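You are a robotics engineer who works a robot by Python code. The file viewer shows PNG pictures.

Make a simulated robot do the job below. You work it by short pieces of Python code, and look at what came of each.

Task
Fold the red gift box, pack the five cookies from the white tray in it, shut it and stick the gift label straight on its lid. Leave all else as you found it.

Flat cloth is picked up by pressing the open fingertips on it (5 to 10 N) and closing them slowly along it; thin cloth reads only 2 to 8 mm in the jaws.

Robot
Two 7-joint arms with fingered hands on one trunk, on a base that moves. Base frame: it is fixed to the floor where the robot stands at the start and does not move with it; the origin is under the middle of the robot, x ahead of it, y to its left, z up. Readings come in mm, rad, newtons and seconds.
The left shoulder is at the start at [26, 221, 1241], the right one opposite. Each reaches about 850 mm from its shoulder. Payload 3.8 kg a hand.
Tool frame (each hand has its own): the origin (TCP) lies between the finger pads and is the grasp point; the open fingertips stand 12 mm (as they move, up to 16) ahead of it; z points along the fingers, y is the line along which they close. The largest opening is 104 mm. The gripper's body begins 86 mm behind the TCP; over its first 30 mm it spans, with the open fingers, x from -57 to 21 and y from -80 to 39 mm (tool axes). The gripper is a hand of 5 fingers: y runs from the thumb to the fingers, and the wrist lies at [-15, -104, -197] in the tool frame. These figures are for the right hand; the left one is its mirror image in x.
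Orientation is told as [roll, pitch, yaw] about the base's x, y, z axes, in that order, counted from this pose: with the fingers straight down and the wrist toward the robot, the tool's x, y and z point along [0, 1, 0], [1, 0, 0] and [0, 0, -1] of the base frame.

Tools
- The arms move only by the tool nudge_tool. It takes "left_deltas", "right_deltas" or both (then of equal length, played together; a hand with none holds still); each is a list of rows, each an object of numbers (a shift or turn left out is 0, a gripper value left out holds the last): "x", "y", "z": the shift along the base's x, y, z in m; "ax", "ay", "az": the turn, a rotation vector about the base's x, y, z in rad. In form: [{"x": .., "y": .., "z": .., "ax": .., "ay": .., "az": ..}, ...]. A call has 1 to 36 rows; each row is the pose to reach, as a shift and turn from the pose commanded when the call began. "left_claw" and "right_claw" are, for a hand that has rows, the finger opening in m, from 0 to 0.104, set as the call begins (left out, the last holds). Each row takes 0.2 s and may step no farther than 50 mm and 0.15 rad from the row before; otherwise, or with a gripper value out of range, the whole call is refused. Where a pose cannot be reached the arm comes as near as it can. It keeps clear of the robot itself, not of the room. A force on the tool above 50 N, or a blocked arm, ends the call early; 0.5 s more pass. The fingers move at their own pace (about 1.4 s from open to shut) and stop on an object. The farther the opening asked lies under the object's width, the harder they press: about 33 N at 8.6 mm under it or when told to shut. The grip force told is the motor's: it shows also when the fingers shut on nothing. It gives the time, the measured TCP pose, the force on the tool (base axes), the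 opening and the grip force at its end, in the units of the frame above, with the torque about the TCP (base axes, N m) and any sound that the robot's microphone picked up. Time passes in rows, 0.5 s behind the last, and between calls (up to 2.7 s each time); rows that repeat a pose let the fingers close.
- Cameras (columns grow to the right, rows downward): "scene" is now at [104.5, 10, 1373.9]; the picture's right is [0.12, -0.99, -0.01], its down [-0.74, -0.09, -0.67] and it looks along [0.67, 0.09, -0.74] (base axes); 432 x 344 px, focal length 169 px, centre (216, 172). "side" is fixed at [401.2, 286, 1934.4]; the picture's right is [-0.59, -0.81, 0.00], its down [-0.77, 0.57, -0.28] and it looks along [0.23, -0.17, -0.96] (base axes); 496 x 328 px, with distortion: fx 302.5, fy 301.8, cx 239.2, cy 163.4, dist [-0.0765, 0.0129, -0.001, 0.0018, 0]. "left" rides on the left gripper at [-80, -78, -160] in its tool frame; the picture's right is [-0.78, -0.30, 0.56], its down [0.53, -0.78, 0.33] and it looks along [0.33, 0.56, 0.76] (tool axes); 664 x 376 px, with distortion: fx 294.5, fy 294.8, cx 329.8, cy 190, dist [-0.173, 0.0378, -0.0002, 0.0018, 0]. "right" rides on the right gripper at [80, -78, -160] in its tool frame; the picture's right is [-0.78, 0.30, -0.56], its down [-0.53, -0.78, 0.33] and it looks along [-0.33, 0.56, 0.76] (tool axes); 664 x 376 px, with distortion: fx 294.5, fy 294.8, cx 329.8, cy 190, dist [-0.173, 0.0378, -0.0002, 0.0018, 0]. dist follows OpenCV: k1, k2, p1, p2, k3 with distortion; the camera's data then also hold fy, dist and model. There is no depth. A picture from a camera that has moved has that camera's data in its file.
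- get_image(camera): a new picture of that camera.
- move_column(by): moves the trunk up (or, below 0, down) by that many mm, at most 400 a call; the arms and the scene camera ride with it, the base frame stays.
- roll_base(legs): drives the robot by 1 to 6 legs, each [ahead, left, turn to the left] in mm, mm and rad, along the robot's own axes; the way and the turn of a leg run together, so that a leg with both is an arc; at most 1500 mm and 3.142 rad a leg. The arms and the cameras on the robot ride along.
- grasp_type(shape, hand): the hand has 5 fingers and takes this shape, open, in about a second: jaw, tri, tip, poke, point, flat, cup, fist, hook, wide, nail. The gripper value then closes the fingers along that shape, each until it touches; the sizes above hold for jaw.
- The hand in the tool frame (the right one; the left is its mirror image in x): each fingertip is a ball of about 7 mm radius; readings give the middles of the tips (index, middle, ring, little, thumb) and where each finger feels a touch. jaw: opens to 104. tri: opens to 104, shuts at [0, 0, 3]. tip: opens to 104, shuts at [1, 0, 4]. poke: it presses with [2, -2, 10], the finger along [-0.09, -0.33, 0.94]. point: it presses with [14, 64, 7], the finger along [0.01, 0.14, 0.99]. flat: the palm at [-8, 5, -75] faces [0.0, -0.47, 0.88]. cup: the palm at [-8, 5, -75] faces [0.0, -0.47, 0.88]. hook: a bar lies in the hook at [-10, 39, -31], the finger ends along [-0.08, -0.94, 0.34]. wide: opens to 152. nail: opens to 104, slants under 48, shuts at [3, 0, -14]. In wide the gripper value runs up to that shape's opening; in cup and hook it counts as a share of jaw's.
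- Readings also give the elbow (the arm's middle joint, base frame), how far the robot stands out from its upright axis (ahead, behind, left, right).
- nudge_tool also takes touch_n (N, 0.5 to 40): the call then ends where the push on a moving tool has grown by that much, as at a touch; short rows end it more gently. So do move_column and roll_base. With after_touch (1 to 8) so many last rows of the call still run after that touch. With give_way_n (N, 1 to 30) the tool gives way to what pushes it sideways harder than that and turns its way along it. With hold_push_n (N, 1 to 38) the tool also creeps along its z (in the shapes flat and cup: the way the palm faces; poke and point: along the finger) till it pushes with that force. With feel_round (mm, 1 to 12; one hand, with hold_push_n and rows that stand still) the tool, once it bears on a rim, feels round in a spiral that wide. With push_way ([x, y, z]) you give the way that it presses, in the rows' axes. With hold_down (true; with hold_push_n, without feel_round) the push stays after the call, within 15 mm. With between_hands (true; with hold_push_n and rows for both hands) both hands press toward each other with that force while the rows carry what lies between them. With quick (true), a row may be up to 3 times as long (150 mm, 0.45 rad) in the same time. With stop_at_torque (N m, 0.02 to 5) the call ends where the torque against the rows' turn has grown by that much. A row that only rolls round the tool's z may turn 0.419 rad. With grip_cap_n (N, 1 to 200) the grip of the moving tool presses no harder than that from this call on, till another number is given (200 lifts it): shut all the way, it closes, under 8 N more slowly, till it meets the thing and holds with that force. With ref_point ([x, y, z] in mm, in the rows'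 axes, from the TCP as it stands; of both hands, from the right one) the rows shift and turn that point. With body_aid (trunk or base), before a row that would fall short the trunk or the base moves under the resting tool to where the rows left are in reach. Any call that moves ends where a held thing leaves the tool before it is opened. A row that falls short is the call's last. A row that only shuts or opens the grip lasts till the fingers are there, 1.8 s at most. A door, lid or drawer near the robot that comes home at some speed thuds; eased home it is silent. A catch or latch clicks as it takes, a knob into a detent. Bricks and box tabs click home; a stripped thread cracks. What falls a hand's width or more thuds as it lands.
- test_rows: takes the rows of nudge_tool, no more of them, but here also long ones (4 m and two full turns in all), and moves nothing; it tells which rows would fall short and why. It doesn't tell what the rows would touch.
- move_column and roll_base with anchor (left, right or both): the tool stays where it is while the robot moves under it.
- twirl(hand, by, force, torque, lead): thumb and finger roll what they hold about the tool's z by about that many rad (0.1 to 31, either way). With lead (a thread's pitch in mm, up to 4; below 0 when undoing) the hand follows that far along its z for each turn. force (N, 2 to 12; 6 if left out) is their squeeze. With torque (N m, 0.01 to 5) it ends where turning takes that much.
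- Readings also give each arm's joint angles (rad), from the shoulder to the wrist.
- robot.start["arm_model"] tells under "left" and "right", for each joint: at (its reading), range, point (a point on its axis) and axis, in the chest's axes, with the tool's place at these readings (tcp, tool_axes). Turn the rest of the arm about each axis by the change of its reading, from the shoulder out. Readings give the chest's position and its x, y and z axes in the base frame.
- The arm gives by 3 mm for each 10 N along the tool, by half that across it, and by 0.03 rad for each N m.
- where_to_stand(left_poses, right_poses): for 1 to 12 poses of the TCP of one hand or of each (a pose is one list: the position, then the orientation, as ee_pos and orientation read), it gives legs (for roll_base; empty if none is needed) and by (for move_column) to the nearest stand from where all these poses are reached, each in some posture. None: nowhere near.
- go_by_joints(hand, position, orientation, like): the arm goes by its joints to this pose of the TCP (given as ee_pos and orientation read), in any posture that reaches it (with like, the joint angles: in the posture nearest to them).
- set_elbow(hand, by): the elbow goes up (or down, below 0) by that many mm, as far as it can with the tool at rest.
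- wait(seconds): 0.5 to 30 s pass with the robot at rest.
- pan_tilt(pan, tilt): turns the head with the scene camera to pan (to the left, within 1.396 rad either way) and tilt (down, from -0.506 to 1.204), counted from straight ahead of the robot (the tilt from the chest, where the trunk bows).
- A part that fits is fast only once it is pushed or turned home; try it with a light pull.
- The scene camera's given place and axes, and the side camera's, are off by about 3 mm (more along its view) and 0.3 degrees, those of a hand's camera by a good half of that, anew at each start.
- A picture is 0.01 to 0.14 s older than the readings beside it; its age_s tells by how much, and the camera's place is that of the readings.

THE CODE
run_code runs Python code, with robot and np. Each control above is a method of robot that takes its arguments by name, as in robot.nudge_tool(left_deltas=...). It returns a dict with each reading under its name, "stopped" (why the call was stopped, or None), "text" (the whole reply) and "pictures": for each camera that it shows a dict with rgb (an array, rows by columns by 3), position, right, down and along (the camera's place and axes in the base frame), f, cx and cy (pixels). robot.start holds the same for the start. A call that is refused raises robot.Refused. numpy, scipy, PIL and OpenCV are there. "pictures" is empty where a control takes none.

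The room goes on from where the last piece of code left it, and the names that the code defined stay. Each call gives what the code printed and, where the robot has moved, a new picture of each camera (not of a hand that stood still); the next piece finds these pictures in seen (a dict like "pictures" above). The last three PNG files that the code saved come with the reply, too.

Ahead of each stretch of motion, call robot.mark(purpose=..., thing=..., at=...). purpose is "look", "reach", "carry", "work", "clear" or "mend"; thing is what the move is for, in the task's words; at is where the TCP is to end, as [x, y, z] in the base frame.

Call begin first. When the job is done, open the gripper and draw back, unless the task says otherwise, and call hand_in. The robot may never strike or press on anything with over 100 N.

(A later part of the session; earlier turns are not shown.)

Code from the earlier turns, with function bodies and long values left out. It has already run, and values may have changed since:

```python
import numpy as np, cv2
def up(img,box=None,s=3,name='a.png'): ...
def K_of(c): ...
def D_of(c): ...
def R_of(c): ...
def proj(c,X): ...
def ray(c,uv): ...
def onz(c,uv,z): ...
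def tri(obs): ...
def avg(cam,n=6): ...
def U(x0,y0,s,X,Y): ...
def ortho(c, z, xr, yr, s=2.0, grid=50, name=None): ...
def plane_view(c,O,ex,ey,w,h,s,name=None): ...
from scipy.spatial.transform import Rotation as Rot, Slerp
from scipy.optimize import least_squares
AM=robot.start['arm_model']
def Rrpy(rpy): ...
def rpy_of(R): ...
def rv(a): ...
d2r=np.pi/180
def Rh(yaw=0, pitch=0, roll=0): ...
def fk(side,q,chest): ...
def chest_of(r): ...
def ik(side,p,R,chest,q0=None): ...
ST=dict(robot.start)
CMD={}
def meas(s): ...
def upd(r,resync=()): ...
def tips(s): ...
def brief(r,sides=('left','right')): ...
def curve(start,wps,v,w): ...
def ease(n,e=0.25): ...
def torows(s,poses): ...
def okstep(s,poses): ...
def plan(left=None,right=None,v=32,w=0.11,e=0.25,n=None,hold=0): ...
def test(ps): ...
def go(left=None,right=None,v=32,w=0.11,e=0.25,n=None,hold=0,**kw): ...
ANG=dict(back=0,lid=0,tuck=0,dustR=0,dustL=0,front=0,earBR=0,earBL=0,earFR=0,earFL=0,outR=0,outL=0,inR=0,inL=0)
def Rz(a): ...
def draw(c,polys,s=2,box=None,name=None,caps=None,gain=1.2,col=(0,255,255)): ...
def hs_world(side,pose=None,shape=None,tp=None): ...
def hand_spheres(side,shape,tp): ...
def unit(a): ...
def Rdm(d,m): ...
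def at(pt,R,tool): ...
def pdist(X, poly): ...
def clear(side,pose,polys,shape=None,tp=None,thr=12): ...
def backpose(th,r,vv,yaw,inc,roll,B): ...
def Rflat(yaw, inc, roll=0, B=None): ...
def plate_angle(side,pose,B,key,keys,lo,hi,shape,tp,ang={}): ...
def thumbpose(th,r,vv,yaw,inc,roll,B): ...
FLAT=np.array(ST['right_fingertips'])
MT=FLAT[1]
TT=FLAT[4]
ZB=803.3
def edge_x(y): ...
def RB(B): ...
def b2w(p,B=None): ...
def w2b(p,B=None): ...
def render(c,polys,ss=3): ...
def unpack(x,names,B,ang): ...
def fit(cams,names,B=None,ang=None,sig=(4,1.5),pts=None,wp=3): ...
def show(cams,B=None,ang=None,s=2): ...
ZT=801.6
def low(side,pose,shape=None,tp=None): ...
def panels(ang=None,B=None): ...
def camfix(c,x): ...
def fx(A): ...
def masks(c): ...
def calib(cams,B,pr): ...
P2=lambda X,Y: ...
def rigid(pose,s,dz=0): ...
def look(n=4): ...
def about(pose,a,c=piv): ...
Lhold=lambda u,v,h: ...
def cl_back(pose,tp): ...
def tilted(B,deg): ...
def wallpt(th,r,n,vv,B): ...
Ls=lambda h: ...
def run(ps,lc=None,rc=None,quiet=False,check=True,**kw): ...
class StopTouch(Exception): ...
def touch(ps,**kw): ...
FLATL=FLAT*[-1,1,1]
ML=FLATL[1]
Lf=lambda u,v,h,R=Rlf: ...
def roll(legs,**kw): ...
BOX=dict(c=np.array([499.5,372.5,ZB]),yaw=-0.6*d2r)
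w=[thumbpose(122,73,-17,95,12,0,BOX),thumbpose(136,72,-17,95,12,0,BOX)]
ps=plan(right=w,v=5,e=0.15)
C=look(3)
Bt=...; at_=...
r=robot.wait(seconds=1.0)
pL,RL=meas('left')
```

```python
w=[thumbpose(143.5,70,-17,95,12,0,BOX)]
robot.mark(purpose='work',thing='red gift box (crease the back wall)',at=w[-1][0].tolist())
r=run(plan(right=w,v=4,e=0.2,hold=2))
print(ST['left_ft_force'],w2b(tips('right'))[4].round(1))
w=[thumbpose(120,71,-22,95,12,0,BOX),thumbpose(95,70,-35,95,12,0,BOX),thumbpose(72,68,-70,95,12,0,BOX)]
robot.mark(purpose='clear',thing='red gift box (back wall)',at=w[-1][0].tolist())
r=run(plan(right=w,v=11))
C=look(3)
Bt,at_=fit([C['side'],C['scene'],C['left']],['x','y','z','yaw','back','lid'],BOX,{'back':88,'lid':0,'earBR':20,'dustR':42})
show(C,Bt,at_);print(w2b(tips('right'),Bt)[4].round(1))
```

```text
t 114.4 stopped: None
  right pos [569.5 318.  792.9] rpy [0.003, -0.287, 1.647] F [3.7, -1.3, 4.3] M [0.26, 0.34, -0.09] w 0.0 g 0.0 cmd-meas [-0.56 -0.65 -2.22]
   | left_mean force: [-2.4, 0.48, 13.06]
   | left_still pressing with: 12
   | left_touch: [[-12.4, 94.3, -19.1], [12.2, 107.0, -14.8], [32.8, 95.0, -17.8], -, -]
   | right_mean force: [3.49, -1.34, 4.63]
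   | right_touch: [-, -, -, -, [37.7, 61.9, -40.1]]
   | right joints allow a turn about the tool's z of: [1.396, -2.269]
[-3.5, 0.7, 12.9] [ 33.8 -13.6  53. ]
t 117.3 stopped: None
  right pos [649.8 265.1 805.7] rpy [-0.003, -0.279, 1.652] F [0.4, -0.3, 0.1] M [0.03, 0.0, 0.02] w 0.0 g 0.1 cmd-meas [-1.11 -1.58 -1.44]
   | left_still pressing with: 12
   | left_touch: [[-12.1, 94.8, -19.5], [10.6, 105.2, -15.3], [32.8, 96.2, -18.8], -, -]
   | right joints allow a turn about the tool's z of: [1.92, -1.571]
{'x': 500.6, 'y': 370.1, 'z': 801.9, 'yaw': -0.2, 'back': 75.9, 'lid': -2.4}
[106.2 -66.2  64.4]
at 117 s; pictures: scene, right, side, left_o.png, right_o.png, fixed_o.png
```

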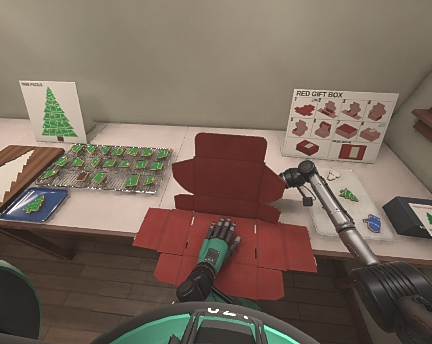

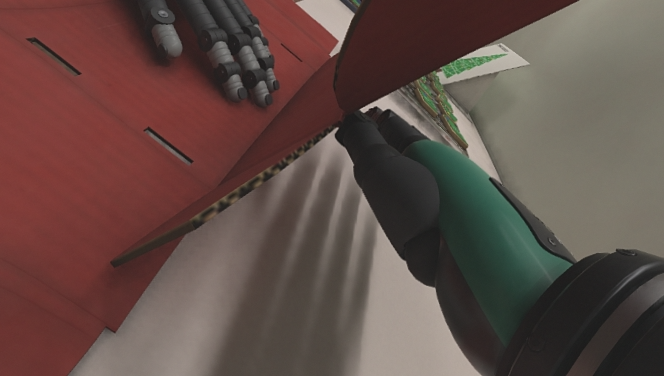

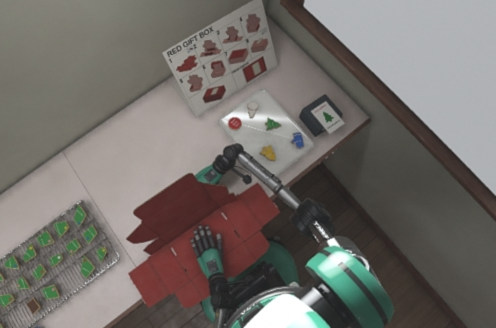

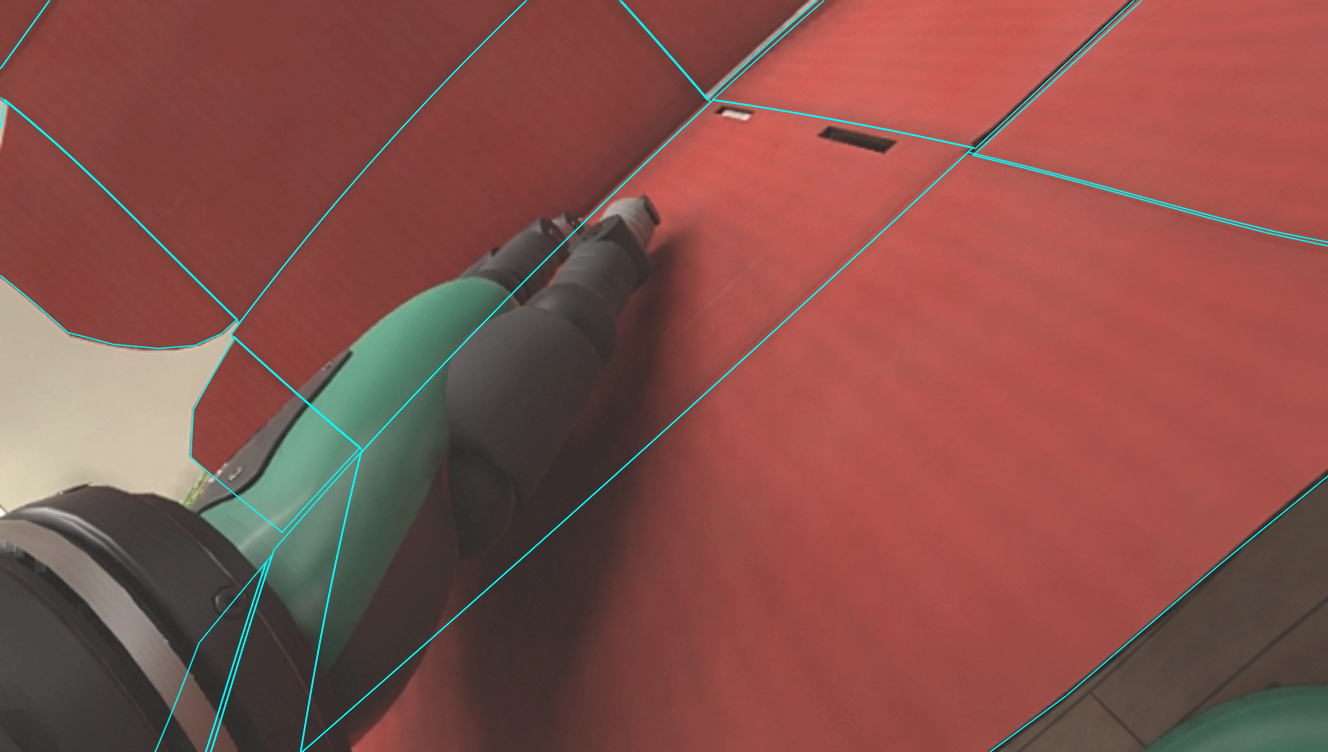

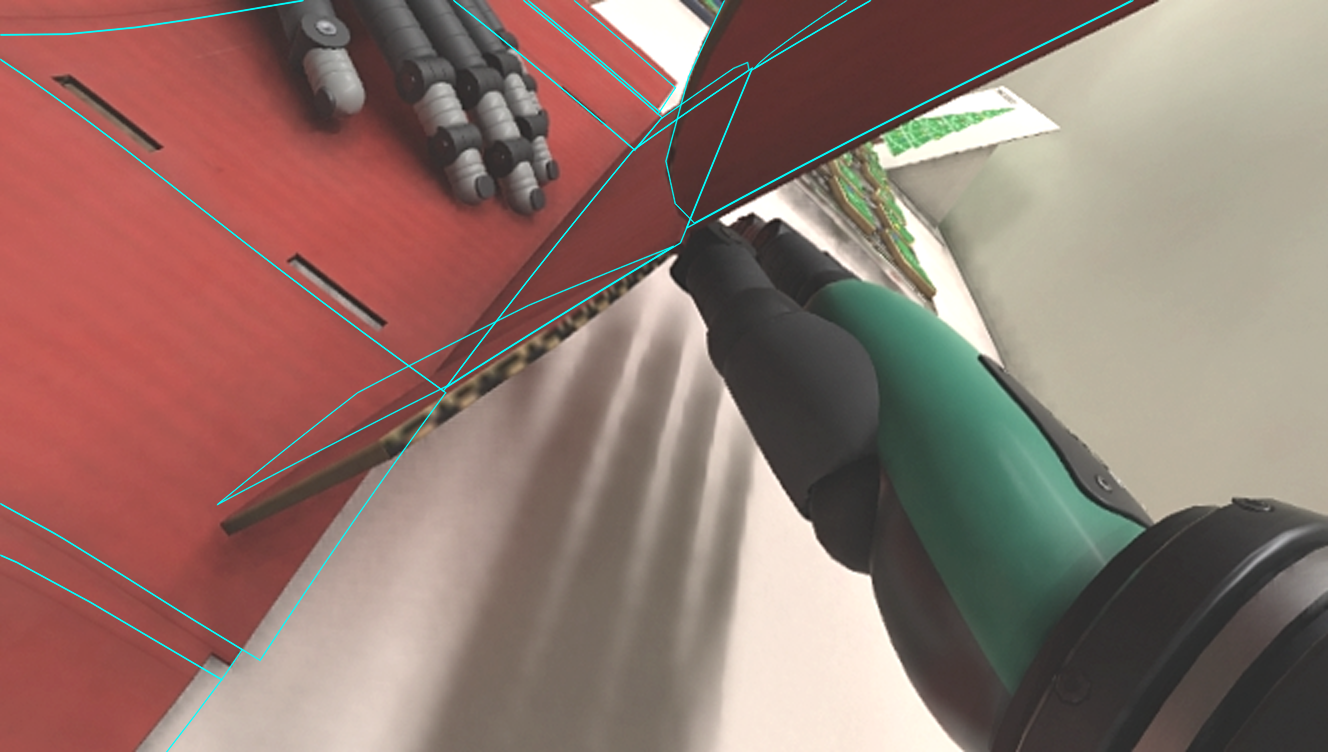

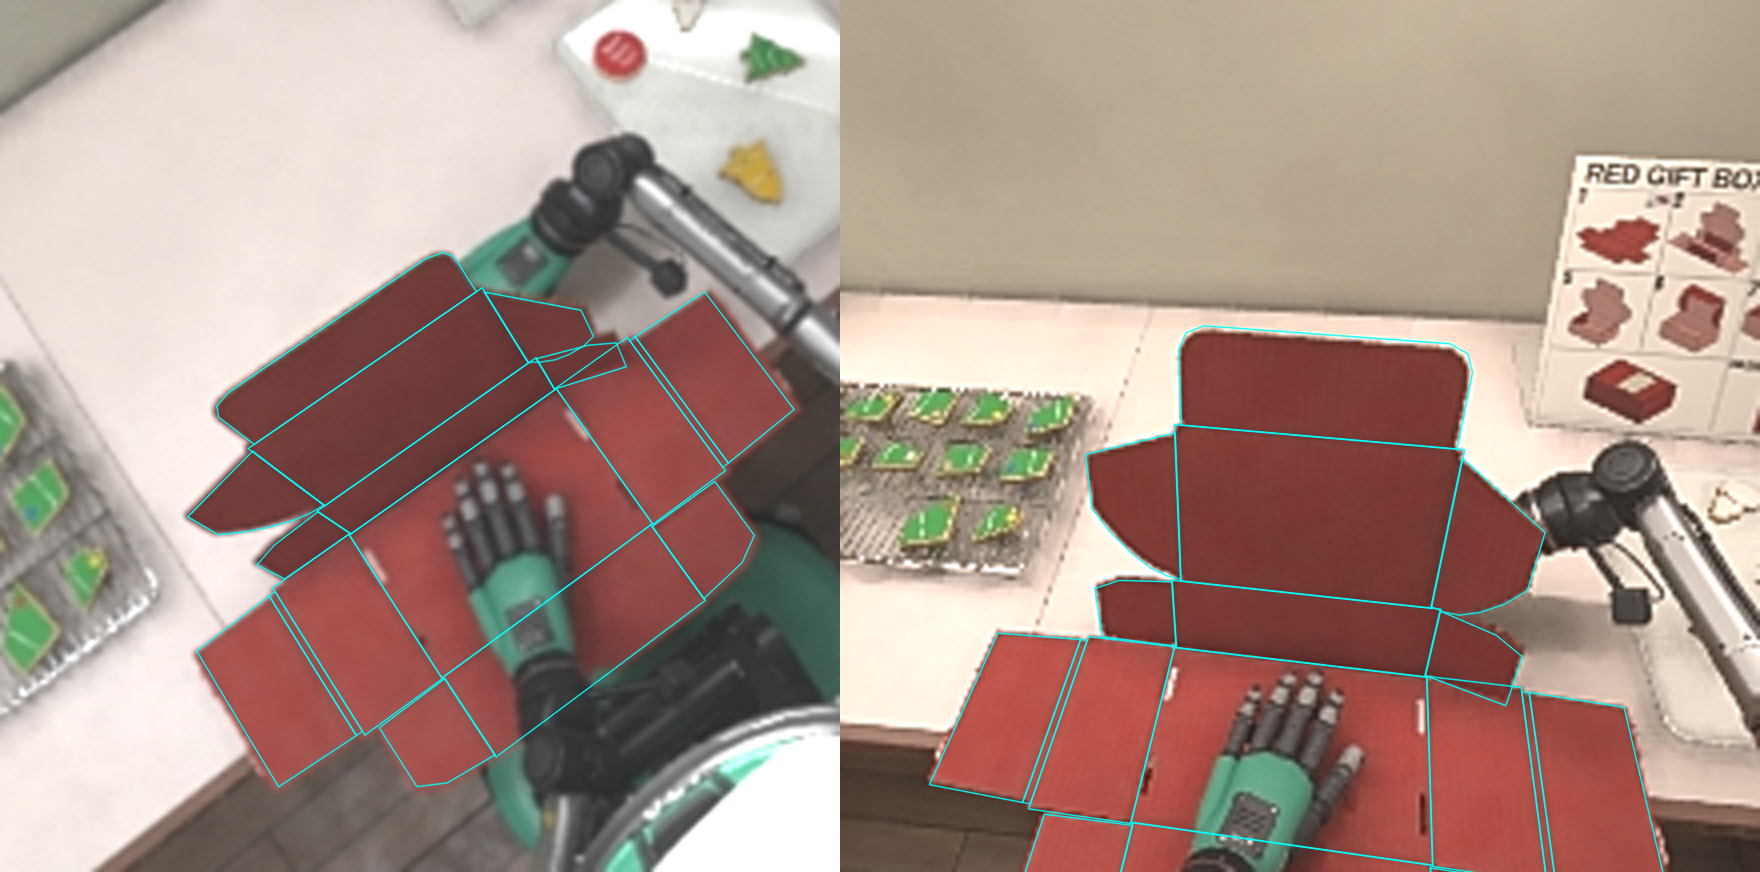

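```python
BOX=dict(c=np.array([500.,371.5,ZB]),yaw=-0.4*d2r)
CMD['left']=meas('left');pL,RL=meas('left');RL=Rflat(-14,10.5,0,dict(yaw=0))
print(Rot.from_matrix(RL@meas('left')[1].T).as_rotvec()/d2r)
tgt=at(b2w([39,-19,10]),RL,ML);print(tgt[0],pL)
robot.mark(purpose='reach',thing='red gift box (base, to hold it down)',at=tgt[0].tolist())
r=go(left=[(pL+[-3,0,10],RL),(tgt[0]+[3,0,4],RL),tgt],right=[thumbpose(70,70,-22,95,12,0,BOX)],v=11)
print(w2b(tips('left')).round(1))
r=run({'left':[CMD['left']]*4},hold_push_n=9,push_way=[0,0,-1],hold_down=True)
print(w2b(tips('left')).round(1))
w=[thumbpose(95,71,-17,95,12,0,BOX),thumbpose(120,72,-17,95,12,0,BOX),thumbpose(138,72,-17,95,12,0,BOX),thumbpose(153,72,-17,95,12,0,BOX)]
robot.mark(purpose='work',thing='red gift box (crease the back wall)',at=w[-1][0].tolist())
print(touch(plan(right=w,v=6,e=0.1),touch_n=6))
print(ST['left_ft_force'],w2b(tips('right'))[4].round(1),w2b(tips('left')).round(1))
```

```text
[0.5  1.99 0.44]
[443.9  366.01 763.07] [464.3 365.3 753.2]
t 119.9 stopped: None
  left pos [444.9 366.1 758.2] rpy [0.0, -0.286, -0.238] F [2.8, 1.2, 6.7] M [-0.11, -0.56, 0.11] w 0.0 g 0.1 cmd-meas [-1.   -0.09  4.87]
  right pos [652.8 311.6 805.1] rpy [-0.004, -0.278, 1.661] F [0.2, 1.2, -0.7] M [0.01, -0.02, 0.03] w 0.0 g 0.0 cmd-meas [-0.06 -0.58 -0.02]
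   | left_touch: [-, [10.6, 105.2, -15.5], -, -, -]
   | left joints allow a turn about the tool's z of: [2.618, 0.0]
   | right joints allow a turn about the tool's z of: [1.745, -1.047]
[[ 25.7 -37.    6.9]
 [ 41.  -16.7   3.9]
 [ 36.2   6.3   6.2]
 [ 18.5  32.1  10.9]
 [-25.4 -54.8  15.5]]
t 121.2 stopped: None
  left pos [445.4 367.7 757.2] rpy [0.001, -0.293, -0.235] F [1.8, 1.4, 7.7] M [-0.15, -0.73, 0.15] w 0.0 g 0.0 cmd-meas [0. 0. 0.]
   | left_mean force: [2.02, 1.0, 7.55]
   | left_still pressing with: 9
   | left_touch: [-, [10.9, 105.5, -16.1], [33.2, 95.8, -17.9], -, -]
   | right_mean force: [0.05, -0.08, 0.18]
   | left joints allow a turn about the tool's z of: [2.618, 0.0]
[[ 25.9 -35.1   6.5]
 [ 41.2 -14.7   3.5]
 [ 37.5   8.2   5.8]
 [ 18.5  34.   10.4]
 [-25.2 -53.   14.7]]
t 126.0 stopped: stopped in row 19 (right hand): the force on the tool changed by as much as was asked; the commanded pose now lies on the row's line, as far along as the tool got
  right pos [568.3 319.1 793.3] rpy [0.005, -0.286, 1.654] F [1.3, 0.6, 2.4] M [0.13, 0.2, -0.12] w 0.0 g 0.0 cmd-meas [0. 0. 0.]
   | left_still pressing with: 9
   | left_touch: [-, [10.4, 103.6, -14.2], -, -, -]
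   | right_touch: [-, -, -, -, [49.7, 58.2, -39.9]]
   | right joints allow a turn about the tool's z of: [1.396, -2.269]
   | stopped in row 19 (right hand): the force on the tool changed by as much as was asked; the commanded pose now lies on the row's line, as far along as the tool got
True
[-1.6, 0.5, 8.1] [ 23.4 -15.5  51.5] [[ 23.2 -34.8   8.3]
 [ 37.7 -16.    5.2]
 [ 34.5   7.1   6.6]
 [ 16.2  34.   13.5]
 [-28.  -52.7  17.6]]
at 126 s; pictures: scene, right, left, side
```

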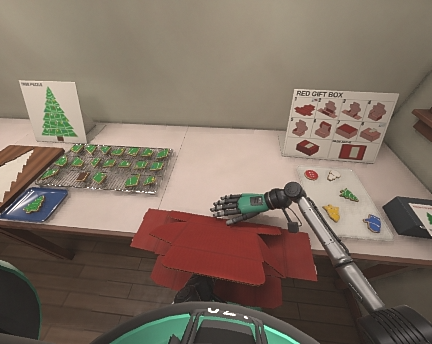

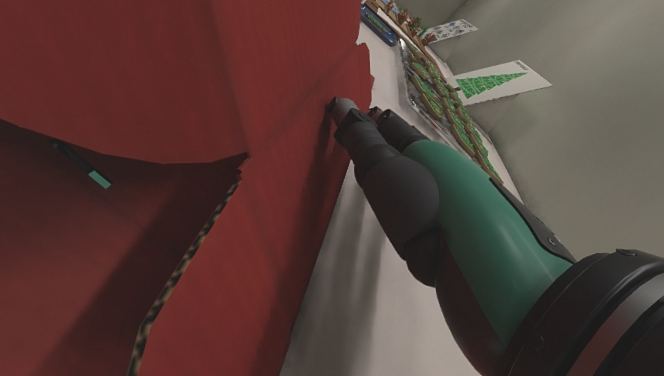

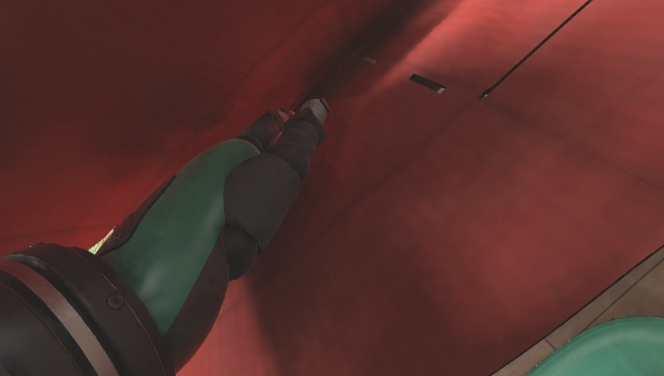

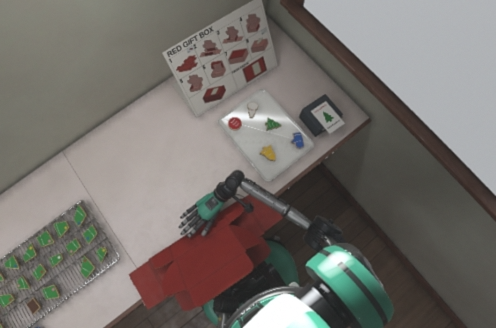

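```python
C=look(4)
Bt,at_=fit([C['side'],C['scene']],['x','y','yaw'],dict(BOX,c=BOX['c']+[-12,0,0],yaw=-3*d2r),{'back':134,'lid':8,'earBR':5,'dustR':42})
show(C,Bt,at_);print(w2b(tips('right'),Bt)[4].round(1),w2b(tips('left'),Bt).round(1))
```

```text
{'x': 485.6, 'y': 374.7, 'yaw': -2.4}
[ 38.5 -17.3  51.5] [[ 39.  -36.7   8.3]
 [ 52.7 -17.3   5.2]
 [ 48.8   5.6   6.6]
 [ 29.6  31.9  13.5]
 [-11.6 -56.3  17.6]]
at 126 s; pictures: left_o.png, right_o.png, fixed_o.png
```

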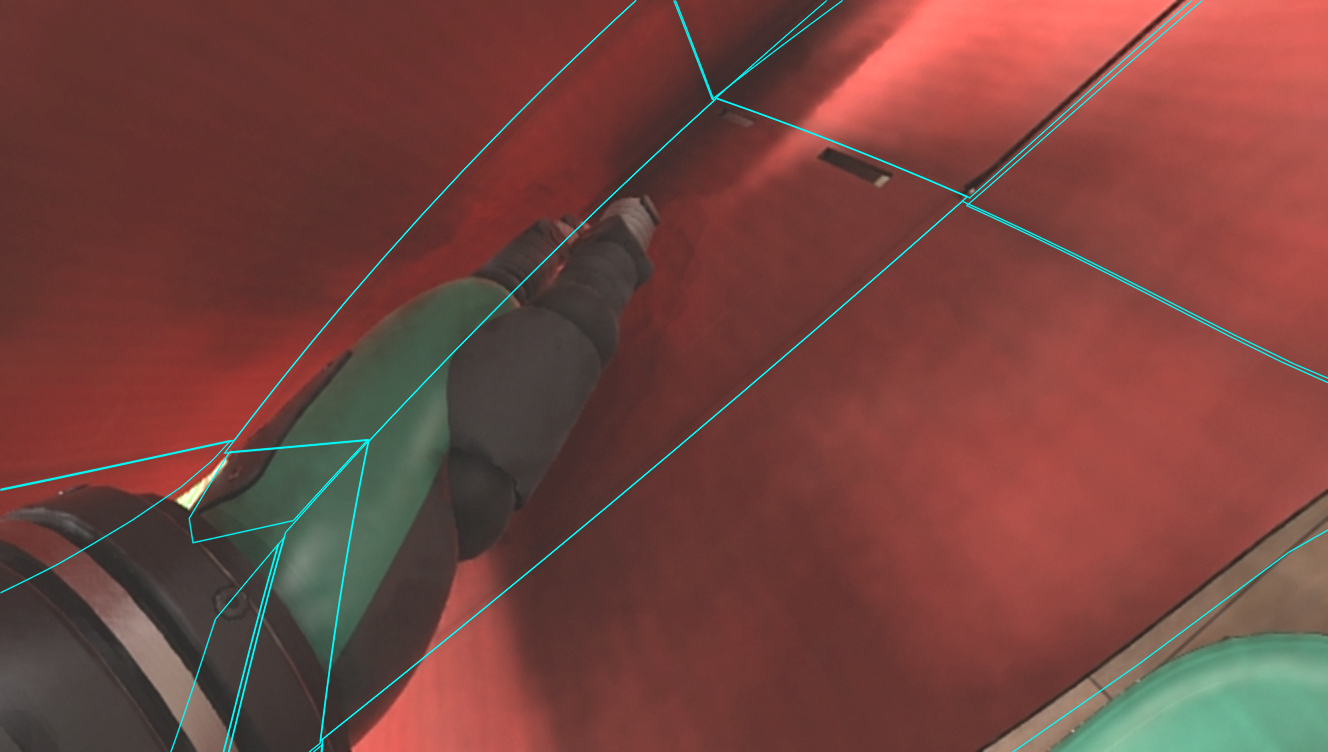

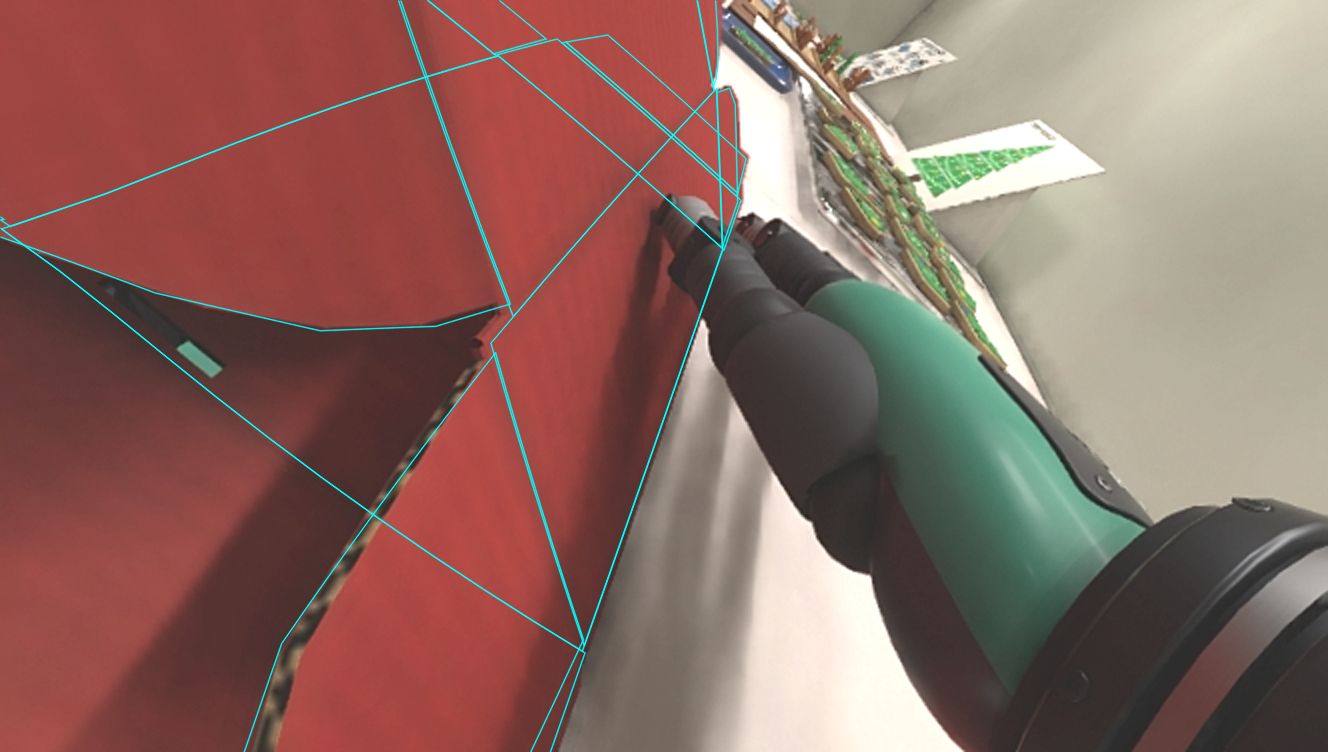

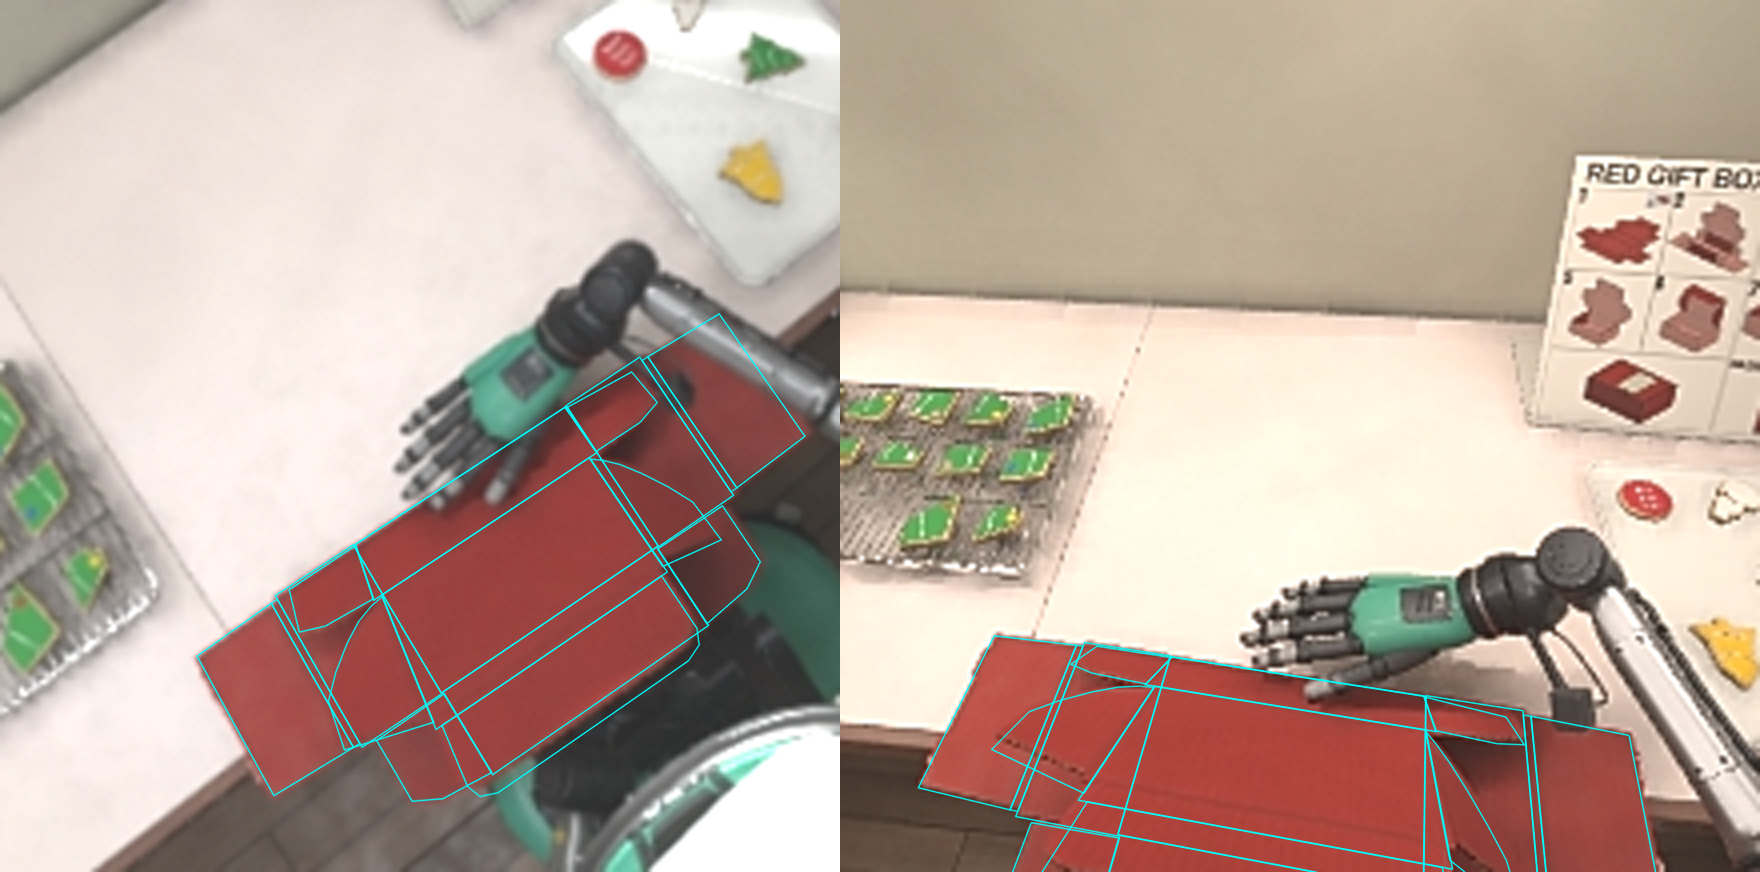

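```python
BOX=dict(c=np.array([485.6,374.7,ZB]),yaw=-2.4*d2r)
pR,RR_=CMD['right']
print(w2b(pR+RR_@TT))
ps=plan(right=[(pR+[-8,0,-12],RR_)],v=2.5,e=0)
robot.mark(purpose='work',thing='red gift box (crease the back wall)',at=ps['right'][-1][0].tolist())
print(touch(ps,touch_n=3))
print(ST['left_ft_force'],w2b(tips('right'))[4].round(1),w2b(tips('left')).round(1),ST['right_fingertips'])
C=look(3)
Bt,at_=fit([C['side'],C['scene']],['x','y','yaw'],BOX,{'back':140,'lid':8,'earBR':3,'dustR':42})
show(C,Bt,at_)
```

```text
[ 40.33 -16.67  51.48]
t 127.3 stopped: stopped in row 4 (right hand): the force on the tool changed by as much as was asked; the commanded pose now lies on the row's line, as far along as the tool got
  right pos [566.  316.6 792.9] rpy [0.005, -0.286, 1.652] F [1.1, 0.4, 3.6] M [0.13, 0.28, -0.07] w 0.0 g 0.0 cmd-meas [0. 0. 0.]
   | left_still pressing with: 9
   | left_touch: [-, [11.2, 104.2, -14.5], -, -, -]
   | right_touch: [-, -, -, -, [45.3, 59.1, -38.6]]
   | right joints allow a turn about the tool's z of: [1.396, -2.269]
   | stopped in row 4 (right hand): the force on the tool changed by as much as was asked; the commanded pose now lies on the row's line, as far along as the tool got
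True
[-1.0, 1.2, 8.2] [ 39.3 -18.6  50.9] [[ 39.2 -39.2   6.7]
 [ 53.8 -18.5   4.3]
 [ 50.4   4.    6.6]
 [ 29.6  29.4  12. ]
 [-11.4 -58.9  16. ]] [[11.6, 95.3, -24.8], [-10.0, 105.9, -20.2], [-32.2, 97.7, -23.5], [-54.6, 75.9, -36.0], [38.9, 56.8, -47.0]]
{'x': 488.1, 'y': 375.0, 'yaw': -2.3}
at 127 s; pictures: scene, side, left_o.png, right_o.png, fixed_o.png
```

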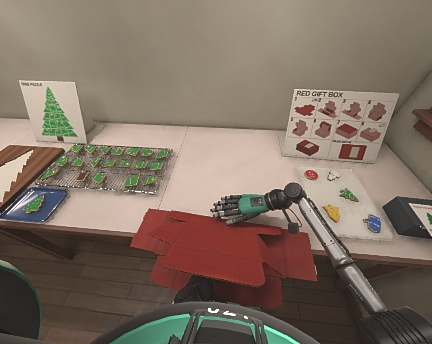

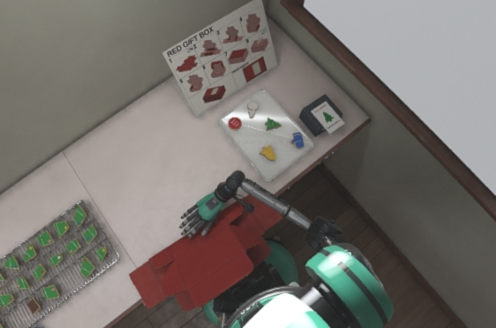

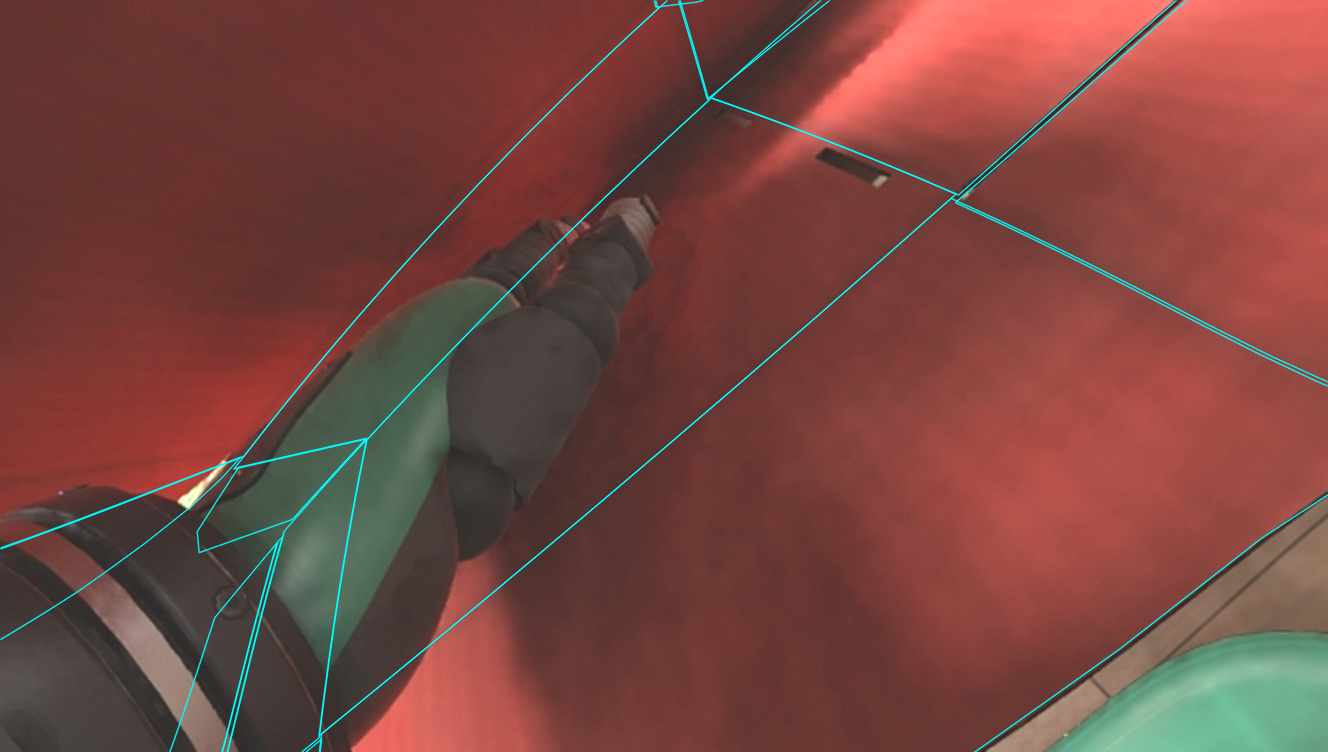

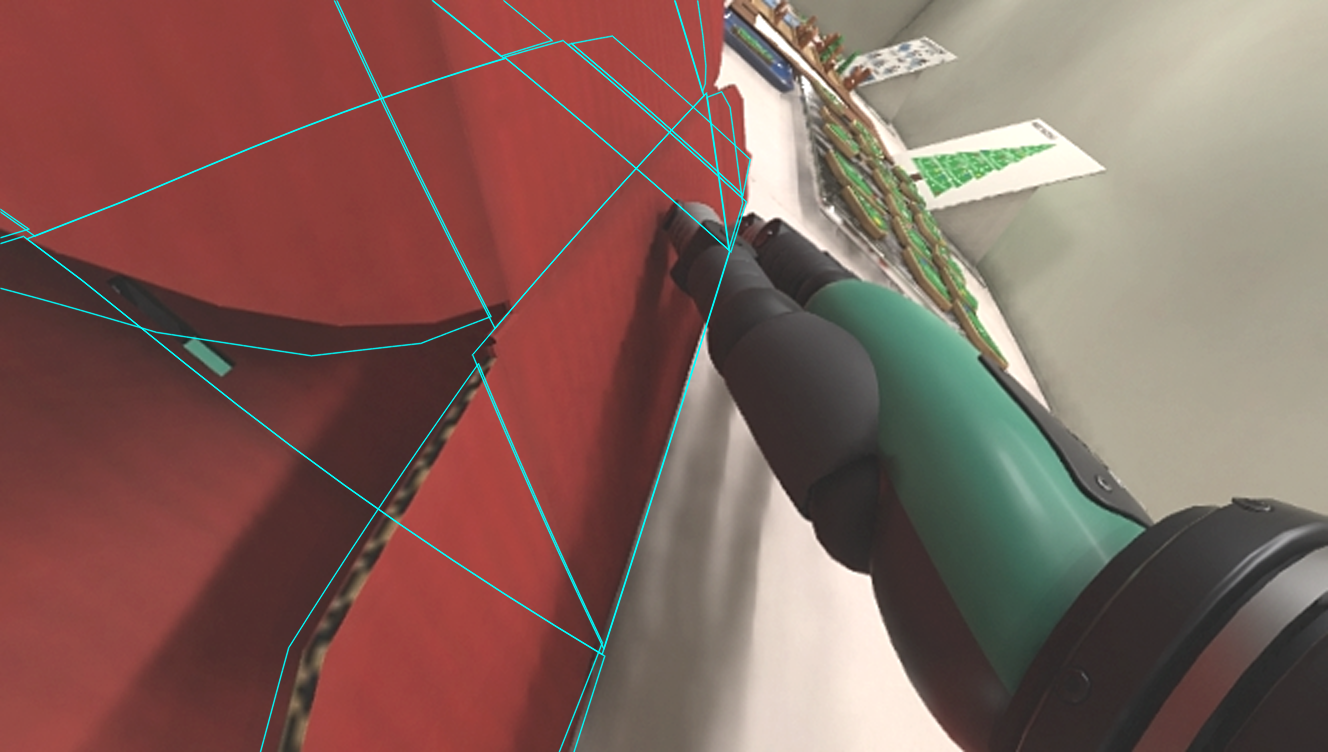

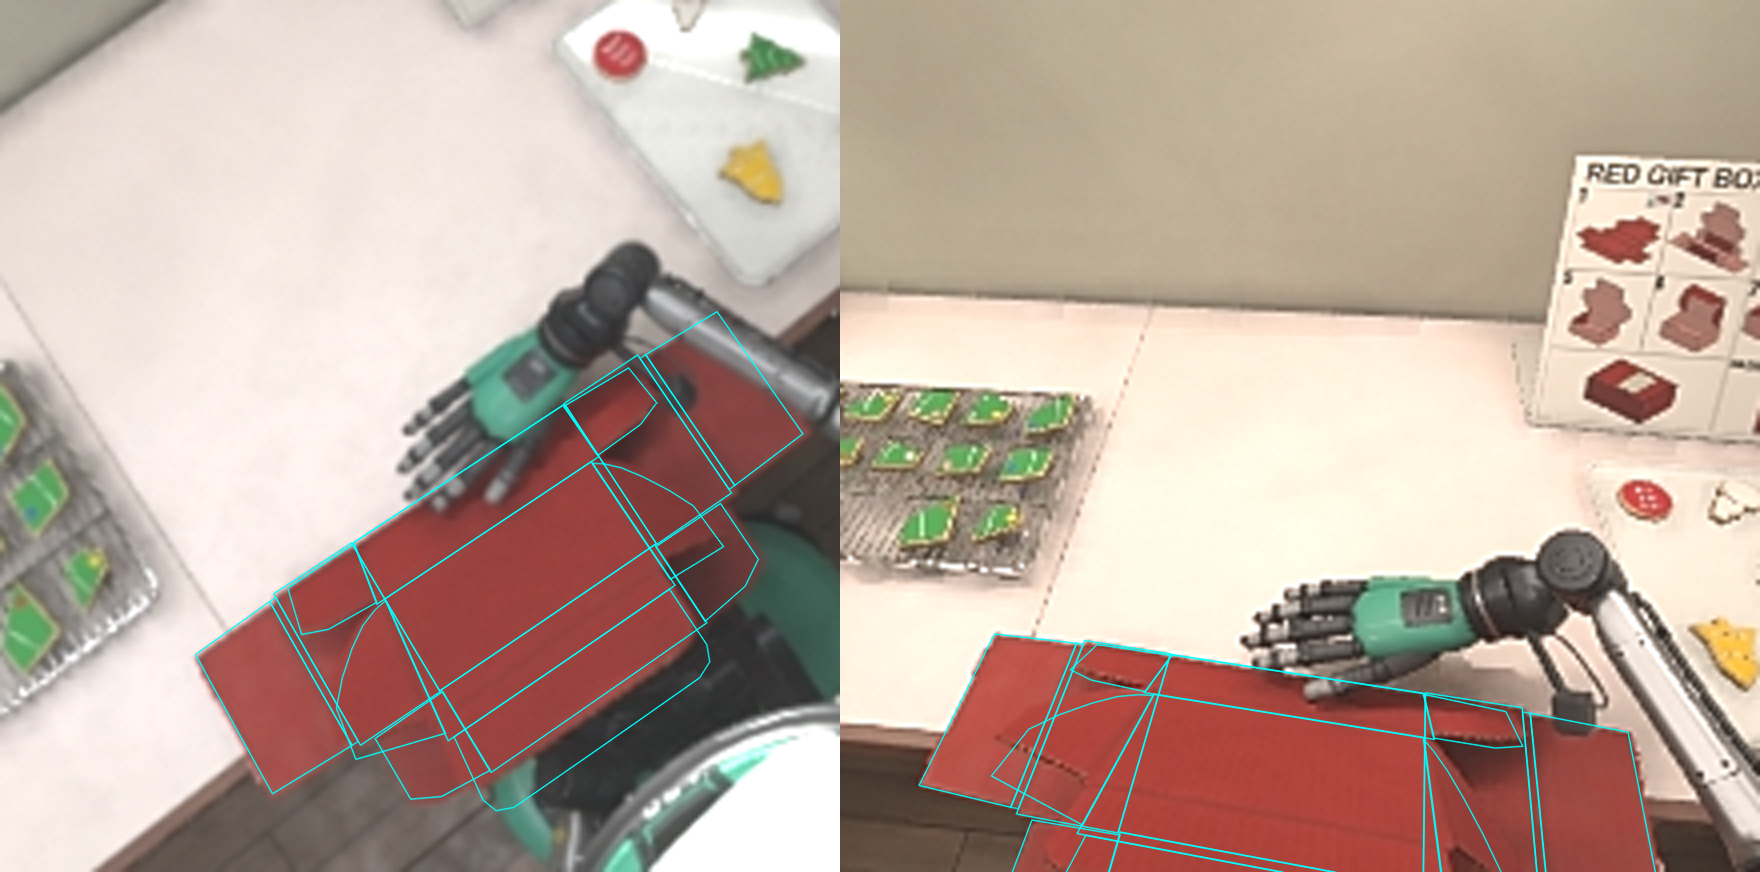

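```python
import time
KK=dict(back=.125,lid=.22,tuck=.2,dustR=.14,dustL=.14,front=.23,earBR=.08,earBL=.08,earFR=.08,earFL=.08,outR=.155,outL=.155,inR=.075,inL=.075)
def qsim(side,poses,free,keys,B,ang,shape,tp,peak=None,step=3.5,every=1,watch=None,thr=8,lim=None):
    """frictionless quasi-static answer of the panels to the hand; poses: list of (p,R) ; tp: tips or list per pose"""
    a={**ANG,**ang};rest={k:a[k] for k in free};pk={k:(peak or {}).get(k,a[k]/0.6) for k in free};x=np.array([a[k] for k in free],float)
    lim={**{k:135 for k in free},'inR':180,'inL':180,'outR':90,'outL':90,**(lim or {})}
    tps=[np.array(tp,float)]*len(poses) if np.ndim(tp)==2 else [np.array(t,float) for t in tp]
    Xs=[hs_world(side,p,shape,t) for p,t in zip(poses,tps)];rr=Xs[0][1];out=[]
    for j in range(len(poses)):
        X0=Xs[max(j-1,0)][0];X1=Xs[j][0];n=max(1,int(np.ceil(np.linalg.norm(X1-X0,axis=1)[:73].max()/step)))
        for s in np.arange(1,n+1)/n:
            X=X0+(X1-X0)*s;pl=panels({**a,**dict(zip(free,x))},B)
            near={k:np.where(pdist(X,pl[k])-rr<25)[0] for k in keys};near={k:v for k,v in near.items() if len(v)}
            def res(x):
                o=[]
                for k,t in zip(free,x):
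                    p=max(pk[k],0)
                    E=(t-rest[k])**2 if t<=p or k=='back' else (p-rest[k])**2+0.4*(t*t-p*p)
                    o.append(np.sign(t-rest[k])*np.sqrt(KK[k]*max(E,0))*d2r);o.append(max(0,t-lim[k])*0.2)
                pl=panels({**a,**dict(zip(free,x))},B) if near else None
                return np.concatenate([o]+[np.maximum(0,rr[i]+1.1-pdist(X[i],pl[k]))*0.12 for k,i in near.items()])
            x=least_squares(res,x,bounds=(x-7,x+7),diff_step=None,max_nfev=12).x
            for k,t in zip(free,x):
                if t>pk[k] and k!='back': rest[k]+=0.6*(t-pk[k]);pk[k]=t
        an={**a,**dict(zip(free,x))};pl=panels(an,B);c={}
        for k in (watch or pl):
            d=pdist(X1,pl[k])-rr
            if d.min()<thr: c[k]=(round(float(d.min())),int(d.argmin()))
        out.append(an)
        if j%every==0 or j==len(poses)-1: print(j,{k:round(t) for k,t in zip(free,x)},c,'low',round(float((X1[:,2]-rr)[X1[:,0]>460-rr].min()-ZT)) if (X1[:,0]>460-rr).any() else None)
    return out,rest
def ikcheck(side,poses,q0=None):
    q=np.array(ST[side+'_joint angles'] if q0 is None else q0);ch=chest_of(ST);rg=np.array(AM[side]['range']);o=[]
    for p in poses:
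        q,e,m=ik(side,p[0],p[1],ch,q);o.append((round(e,1),round(m,2),int(np.minimum(q-rg[:,0],rg[:,1]-q).argmin())))
    print([(float(a),float(b),c) for a,b,c in o]);return q
print('idx: fingers 0-14,15-29,30-44,45-59 (tips 9,24,39,54); thumb 60-69; wrist 70-73; cam 74-78')
B3=dict(c=np.array([508.,374.5,ZB]),yaw=-1.5*d2r)
Fp=lambda u,v,h,yaw,inc=12,B=B3,roll=0:at(b2w([u,v,h],B),Rflat(yaw,inc,roll,B),MT)
wp=[thumbpose(66,60,-70,95,12,0,B3),Fp(150,-140,40,92),Fp(105,-160,38,86),Fp(62,-148,38,76),Fp(42,-118,38,66),Fp(46,-86,38,58),Fp(58,-70,40,55)]
CMD0=dict(CMD);CMD['right']=wp[0];ps=plan(right=wp[1:],v=16)['right'];CMD.update(CMD0)
t0=time.time();o,rest=qsim('right',[wp[0]]+ps,['back','earBR','dustR'],['back','earBR','dustR','lid'],B3,dict(back=76,lid=-2,earBR=20,dustR=42),'flat',FLAT);print(time.time()-t0,rest)
ikcheck('right',wp)
```

```text
idx: fingers 0-14,15-29,30-44,45-59 (tips 9,24,39,54); thumb 60-69; wrist 70-73; cam 74-78
0 {'back': 76, 'earBR': 20, 'dustR': 42} {} low 31
1 {'back': 76, 'earBR': 20, 'dustR': 42} {} low 31
2 {'back': 76, 'earBR': 20, 'dustR': 42} {} low 31
3 {'back': 76, 'earBR': 20, 'dustR': 42} {} low 32
4 {'back': 76, 'earBR': 20, 'dustR': 42} {} low 32
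5 {'back': 76, 'earBR': 20, 'dustR': 42} {} low 32
6 {'back': 76, 'earBR': 20, 'dustR': 42} {} low 32
7 {'back': 76, 'earBR': 20, 'dustR': 42} {} low 33
8 {'back': 76, 'earBR': 20, 'dustR': 42} {} low 33
9 {'back': 76, 'earBR': 20, 'dustR': 42} {} low 33
10 {'back': 76, 'earBR': 20, 'dustR': 42} {} low 33
11 {'back': 76, 'earBR': 20, 'dustR': 42} {} low 33
12 {'back': 76, 'earBR': 20, 'dustR': 42} {} low 32
13 {'back': 76, 'earBR': 20, 'dustR': 42} {} low 31
14 {'back': 76, 'earBR': 20, 'dustR': 42} {'earBR': (8, 9)} low 31
15 {'back': 78, 'earBR': 24, 'dustR': 42} {'earBR': (1, 9)} low 31
16 {'back': 80, 'earBR': 36, 'dustR': 42} {'earBR': (1, 9)} low 31
17 {'back': 80, 'earBR': 49, 'dustR': 42} {'earBR': (1, 9)} low 31
18 {'back': 80, 'earBR': 59, 'dustR': 42} {'earBR': (1, 9)} low 31
19 {'back': 78, 'earBR': 71, 'dustR': 42} {'earBR': (1, 9)} low 31
20 {'back': 77, 'earBR': 85, 'dustR': 42} {'earBR': (1, 24)} low 31
21 {'back': 74, 'earBR': 99, 'dustR': 42} {'earBR': (1, 24)} low 31
22 {'back': 70, 'earBR': 112, 'dustR': 42} {'earBR': (1, 24)} low 31
23 {'back': 68, 'earBR': 123, 'dustR': 42} {'earBR': (1, 24)} low 31
24 {'back': 66, 'earBR': 132, 'dustR': 42} {'earBR': (1, 24)} low 31
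25 {'back': 53, 'earBR': 135, 'dustR': 42} {'earBR': (0, 24)} low 31
26 {'back': 32, 'earBR': 136, 'dustR': 42} {'earBR': (-2, 24)} low 32
27 {'back': 23, 'earBR': 130, 'dustR': 42} {'earBR': (1, 39)} low 33
11.08898663520813 {'back': 76, 'earBR': np.float64(81.652438710141), 'dustR': 42}
[(0.0, 0.72, 5), (0.0, 0.64, 5), (0.0, 0.76, 5), (0.0, 0.77, 3), (0.0, 0.53, 3), (0.0, 0.43, 3), (0.0, 0.41, 3)]
at 127 s; pictures: none, as the robot has not moved
```

```python
w=[thumbpose(112,69,-24,95,12,0,BOX),thumbpose(84,68,-42,95,12,0,BOX),thumbpose(62,62,-85,95,12,0,B3),Fp(152,-146,40,92)]
robot.mark(purpose='clear',thing='red gift box (back wall)',at=w[-1][0].tolist())
r=run(plan(right=w,v=15))
CMD['left']=meas('left');pL,RL=CMD['left']
robot.mark(purpose='mend',thing='red gift box (pushed back onto the table)',at=(pL+[30,0,0]).tolist())
r=run(plan(left=[(pL+[30,0,0],RL)],v=7),hold_push_n=9,push_way=[0,0,-1],hold_down=True)
C=look(3)
Bt,at_=fit([C['side'],C['scene'],C['left']],['x','y','z','yaw','back','lid'],B3,{'back':76,'lid':-2,'earBR':20,'dustR':42})
show(C,Bt,at_);print(w2b(tips('left'),Bt).round(1))
```

```text
t 132.7 stopped: None
  right pos [647.9 129.6 794. ] rpy [-0.012, -0.27, 1.589] F [-0.3, 0.1, -0.1] M [-0.04, 0.01, -0.04] w 0.0 g 0.1 cmd-meas [-0.53 -1.87  1.59]
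   | left_still pressing with: 9
   | left_touch: [[-11.6, 94.7, -19.2], [10.9, 105.5, -16.4], [32.9, 96.0, -18.2], -, -]
   | right joints allow a turn about the tool's z of: [5.061, -1.396]
t 134.4 stopped: None
  left pos [471.8 366.3 758.2] rpy [0.001, -0.297, -0.244] F [-1.9, -0.7, 7.9] M [-0.13, -0.88, -0.06] w 0.0 g 0.0 cmd-meas [0. 0. 0.]
   | left_still pressing with: 9
   | left_touch: [-, [9.3, 105.5, -14.9], -, -, -]
   | left joints allow a turn about the tool's z of: [5.236, -0.175]
{'x': 503.7, 'y': 372.7, 'z': 801.7, 'yaw': -1.3, 'back': 66.6, 'lid': -0.8}
[[ 48.7 -37.5   8.6]
 [ 64.1 -18.6   6.5]
 [ 59.3   6.4   8.5]
 [ 40.9  31.6  13.3]
 [ -2.3 -55.7  17.5]]
at 134 s; pictures: scene, right, left, side, left_o.png, right_o.png, fixed_o.png
```

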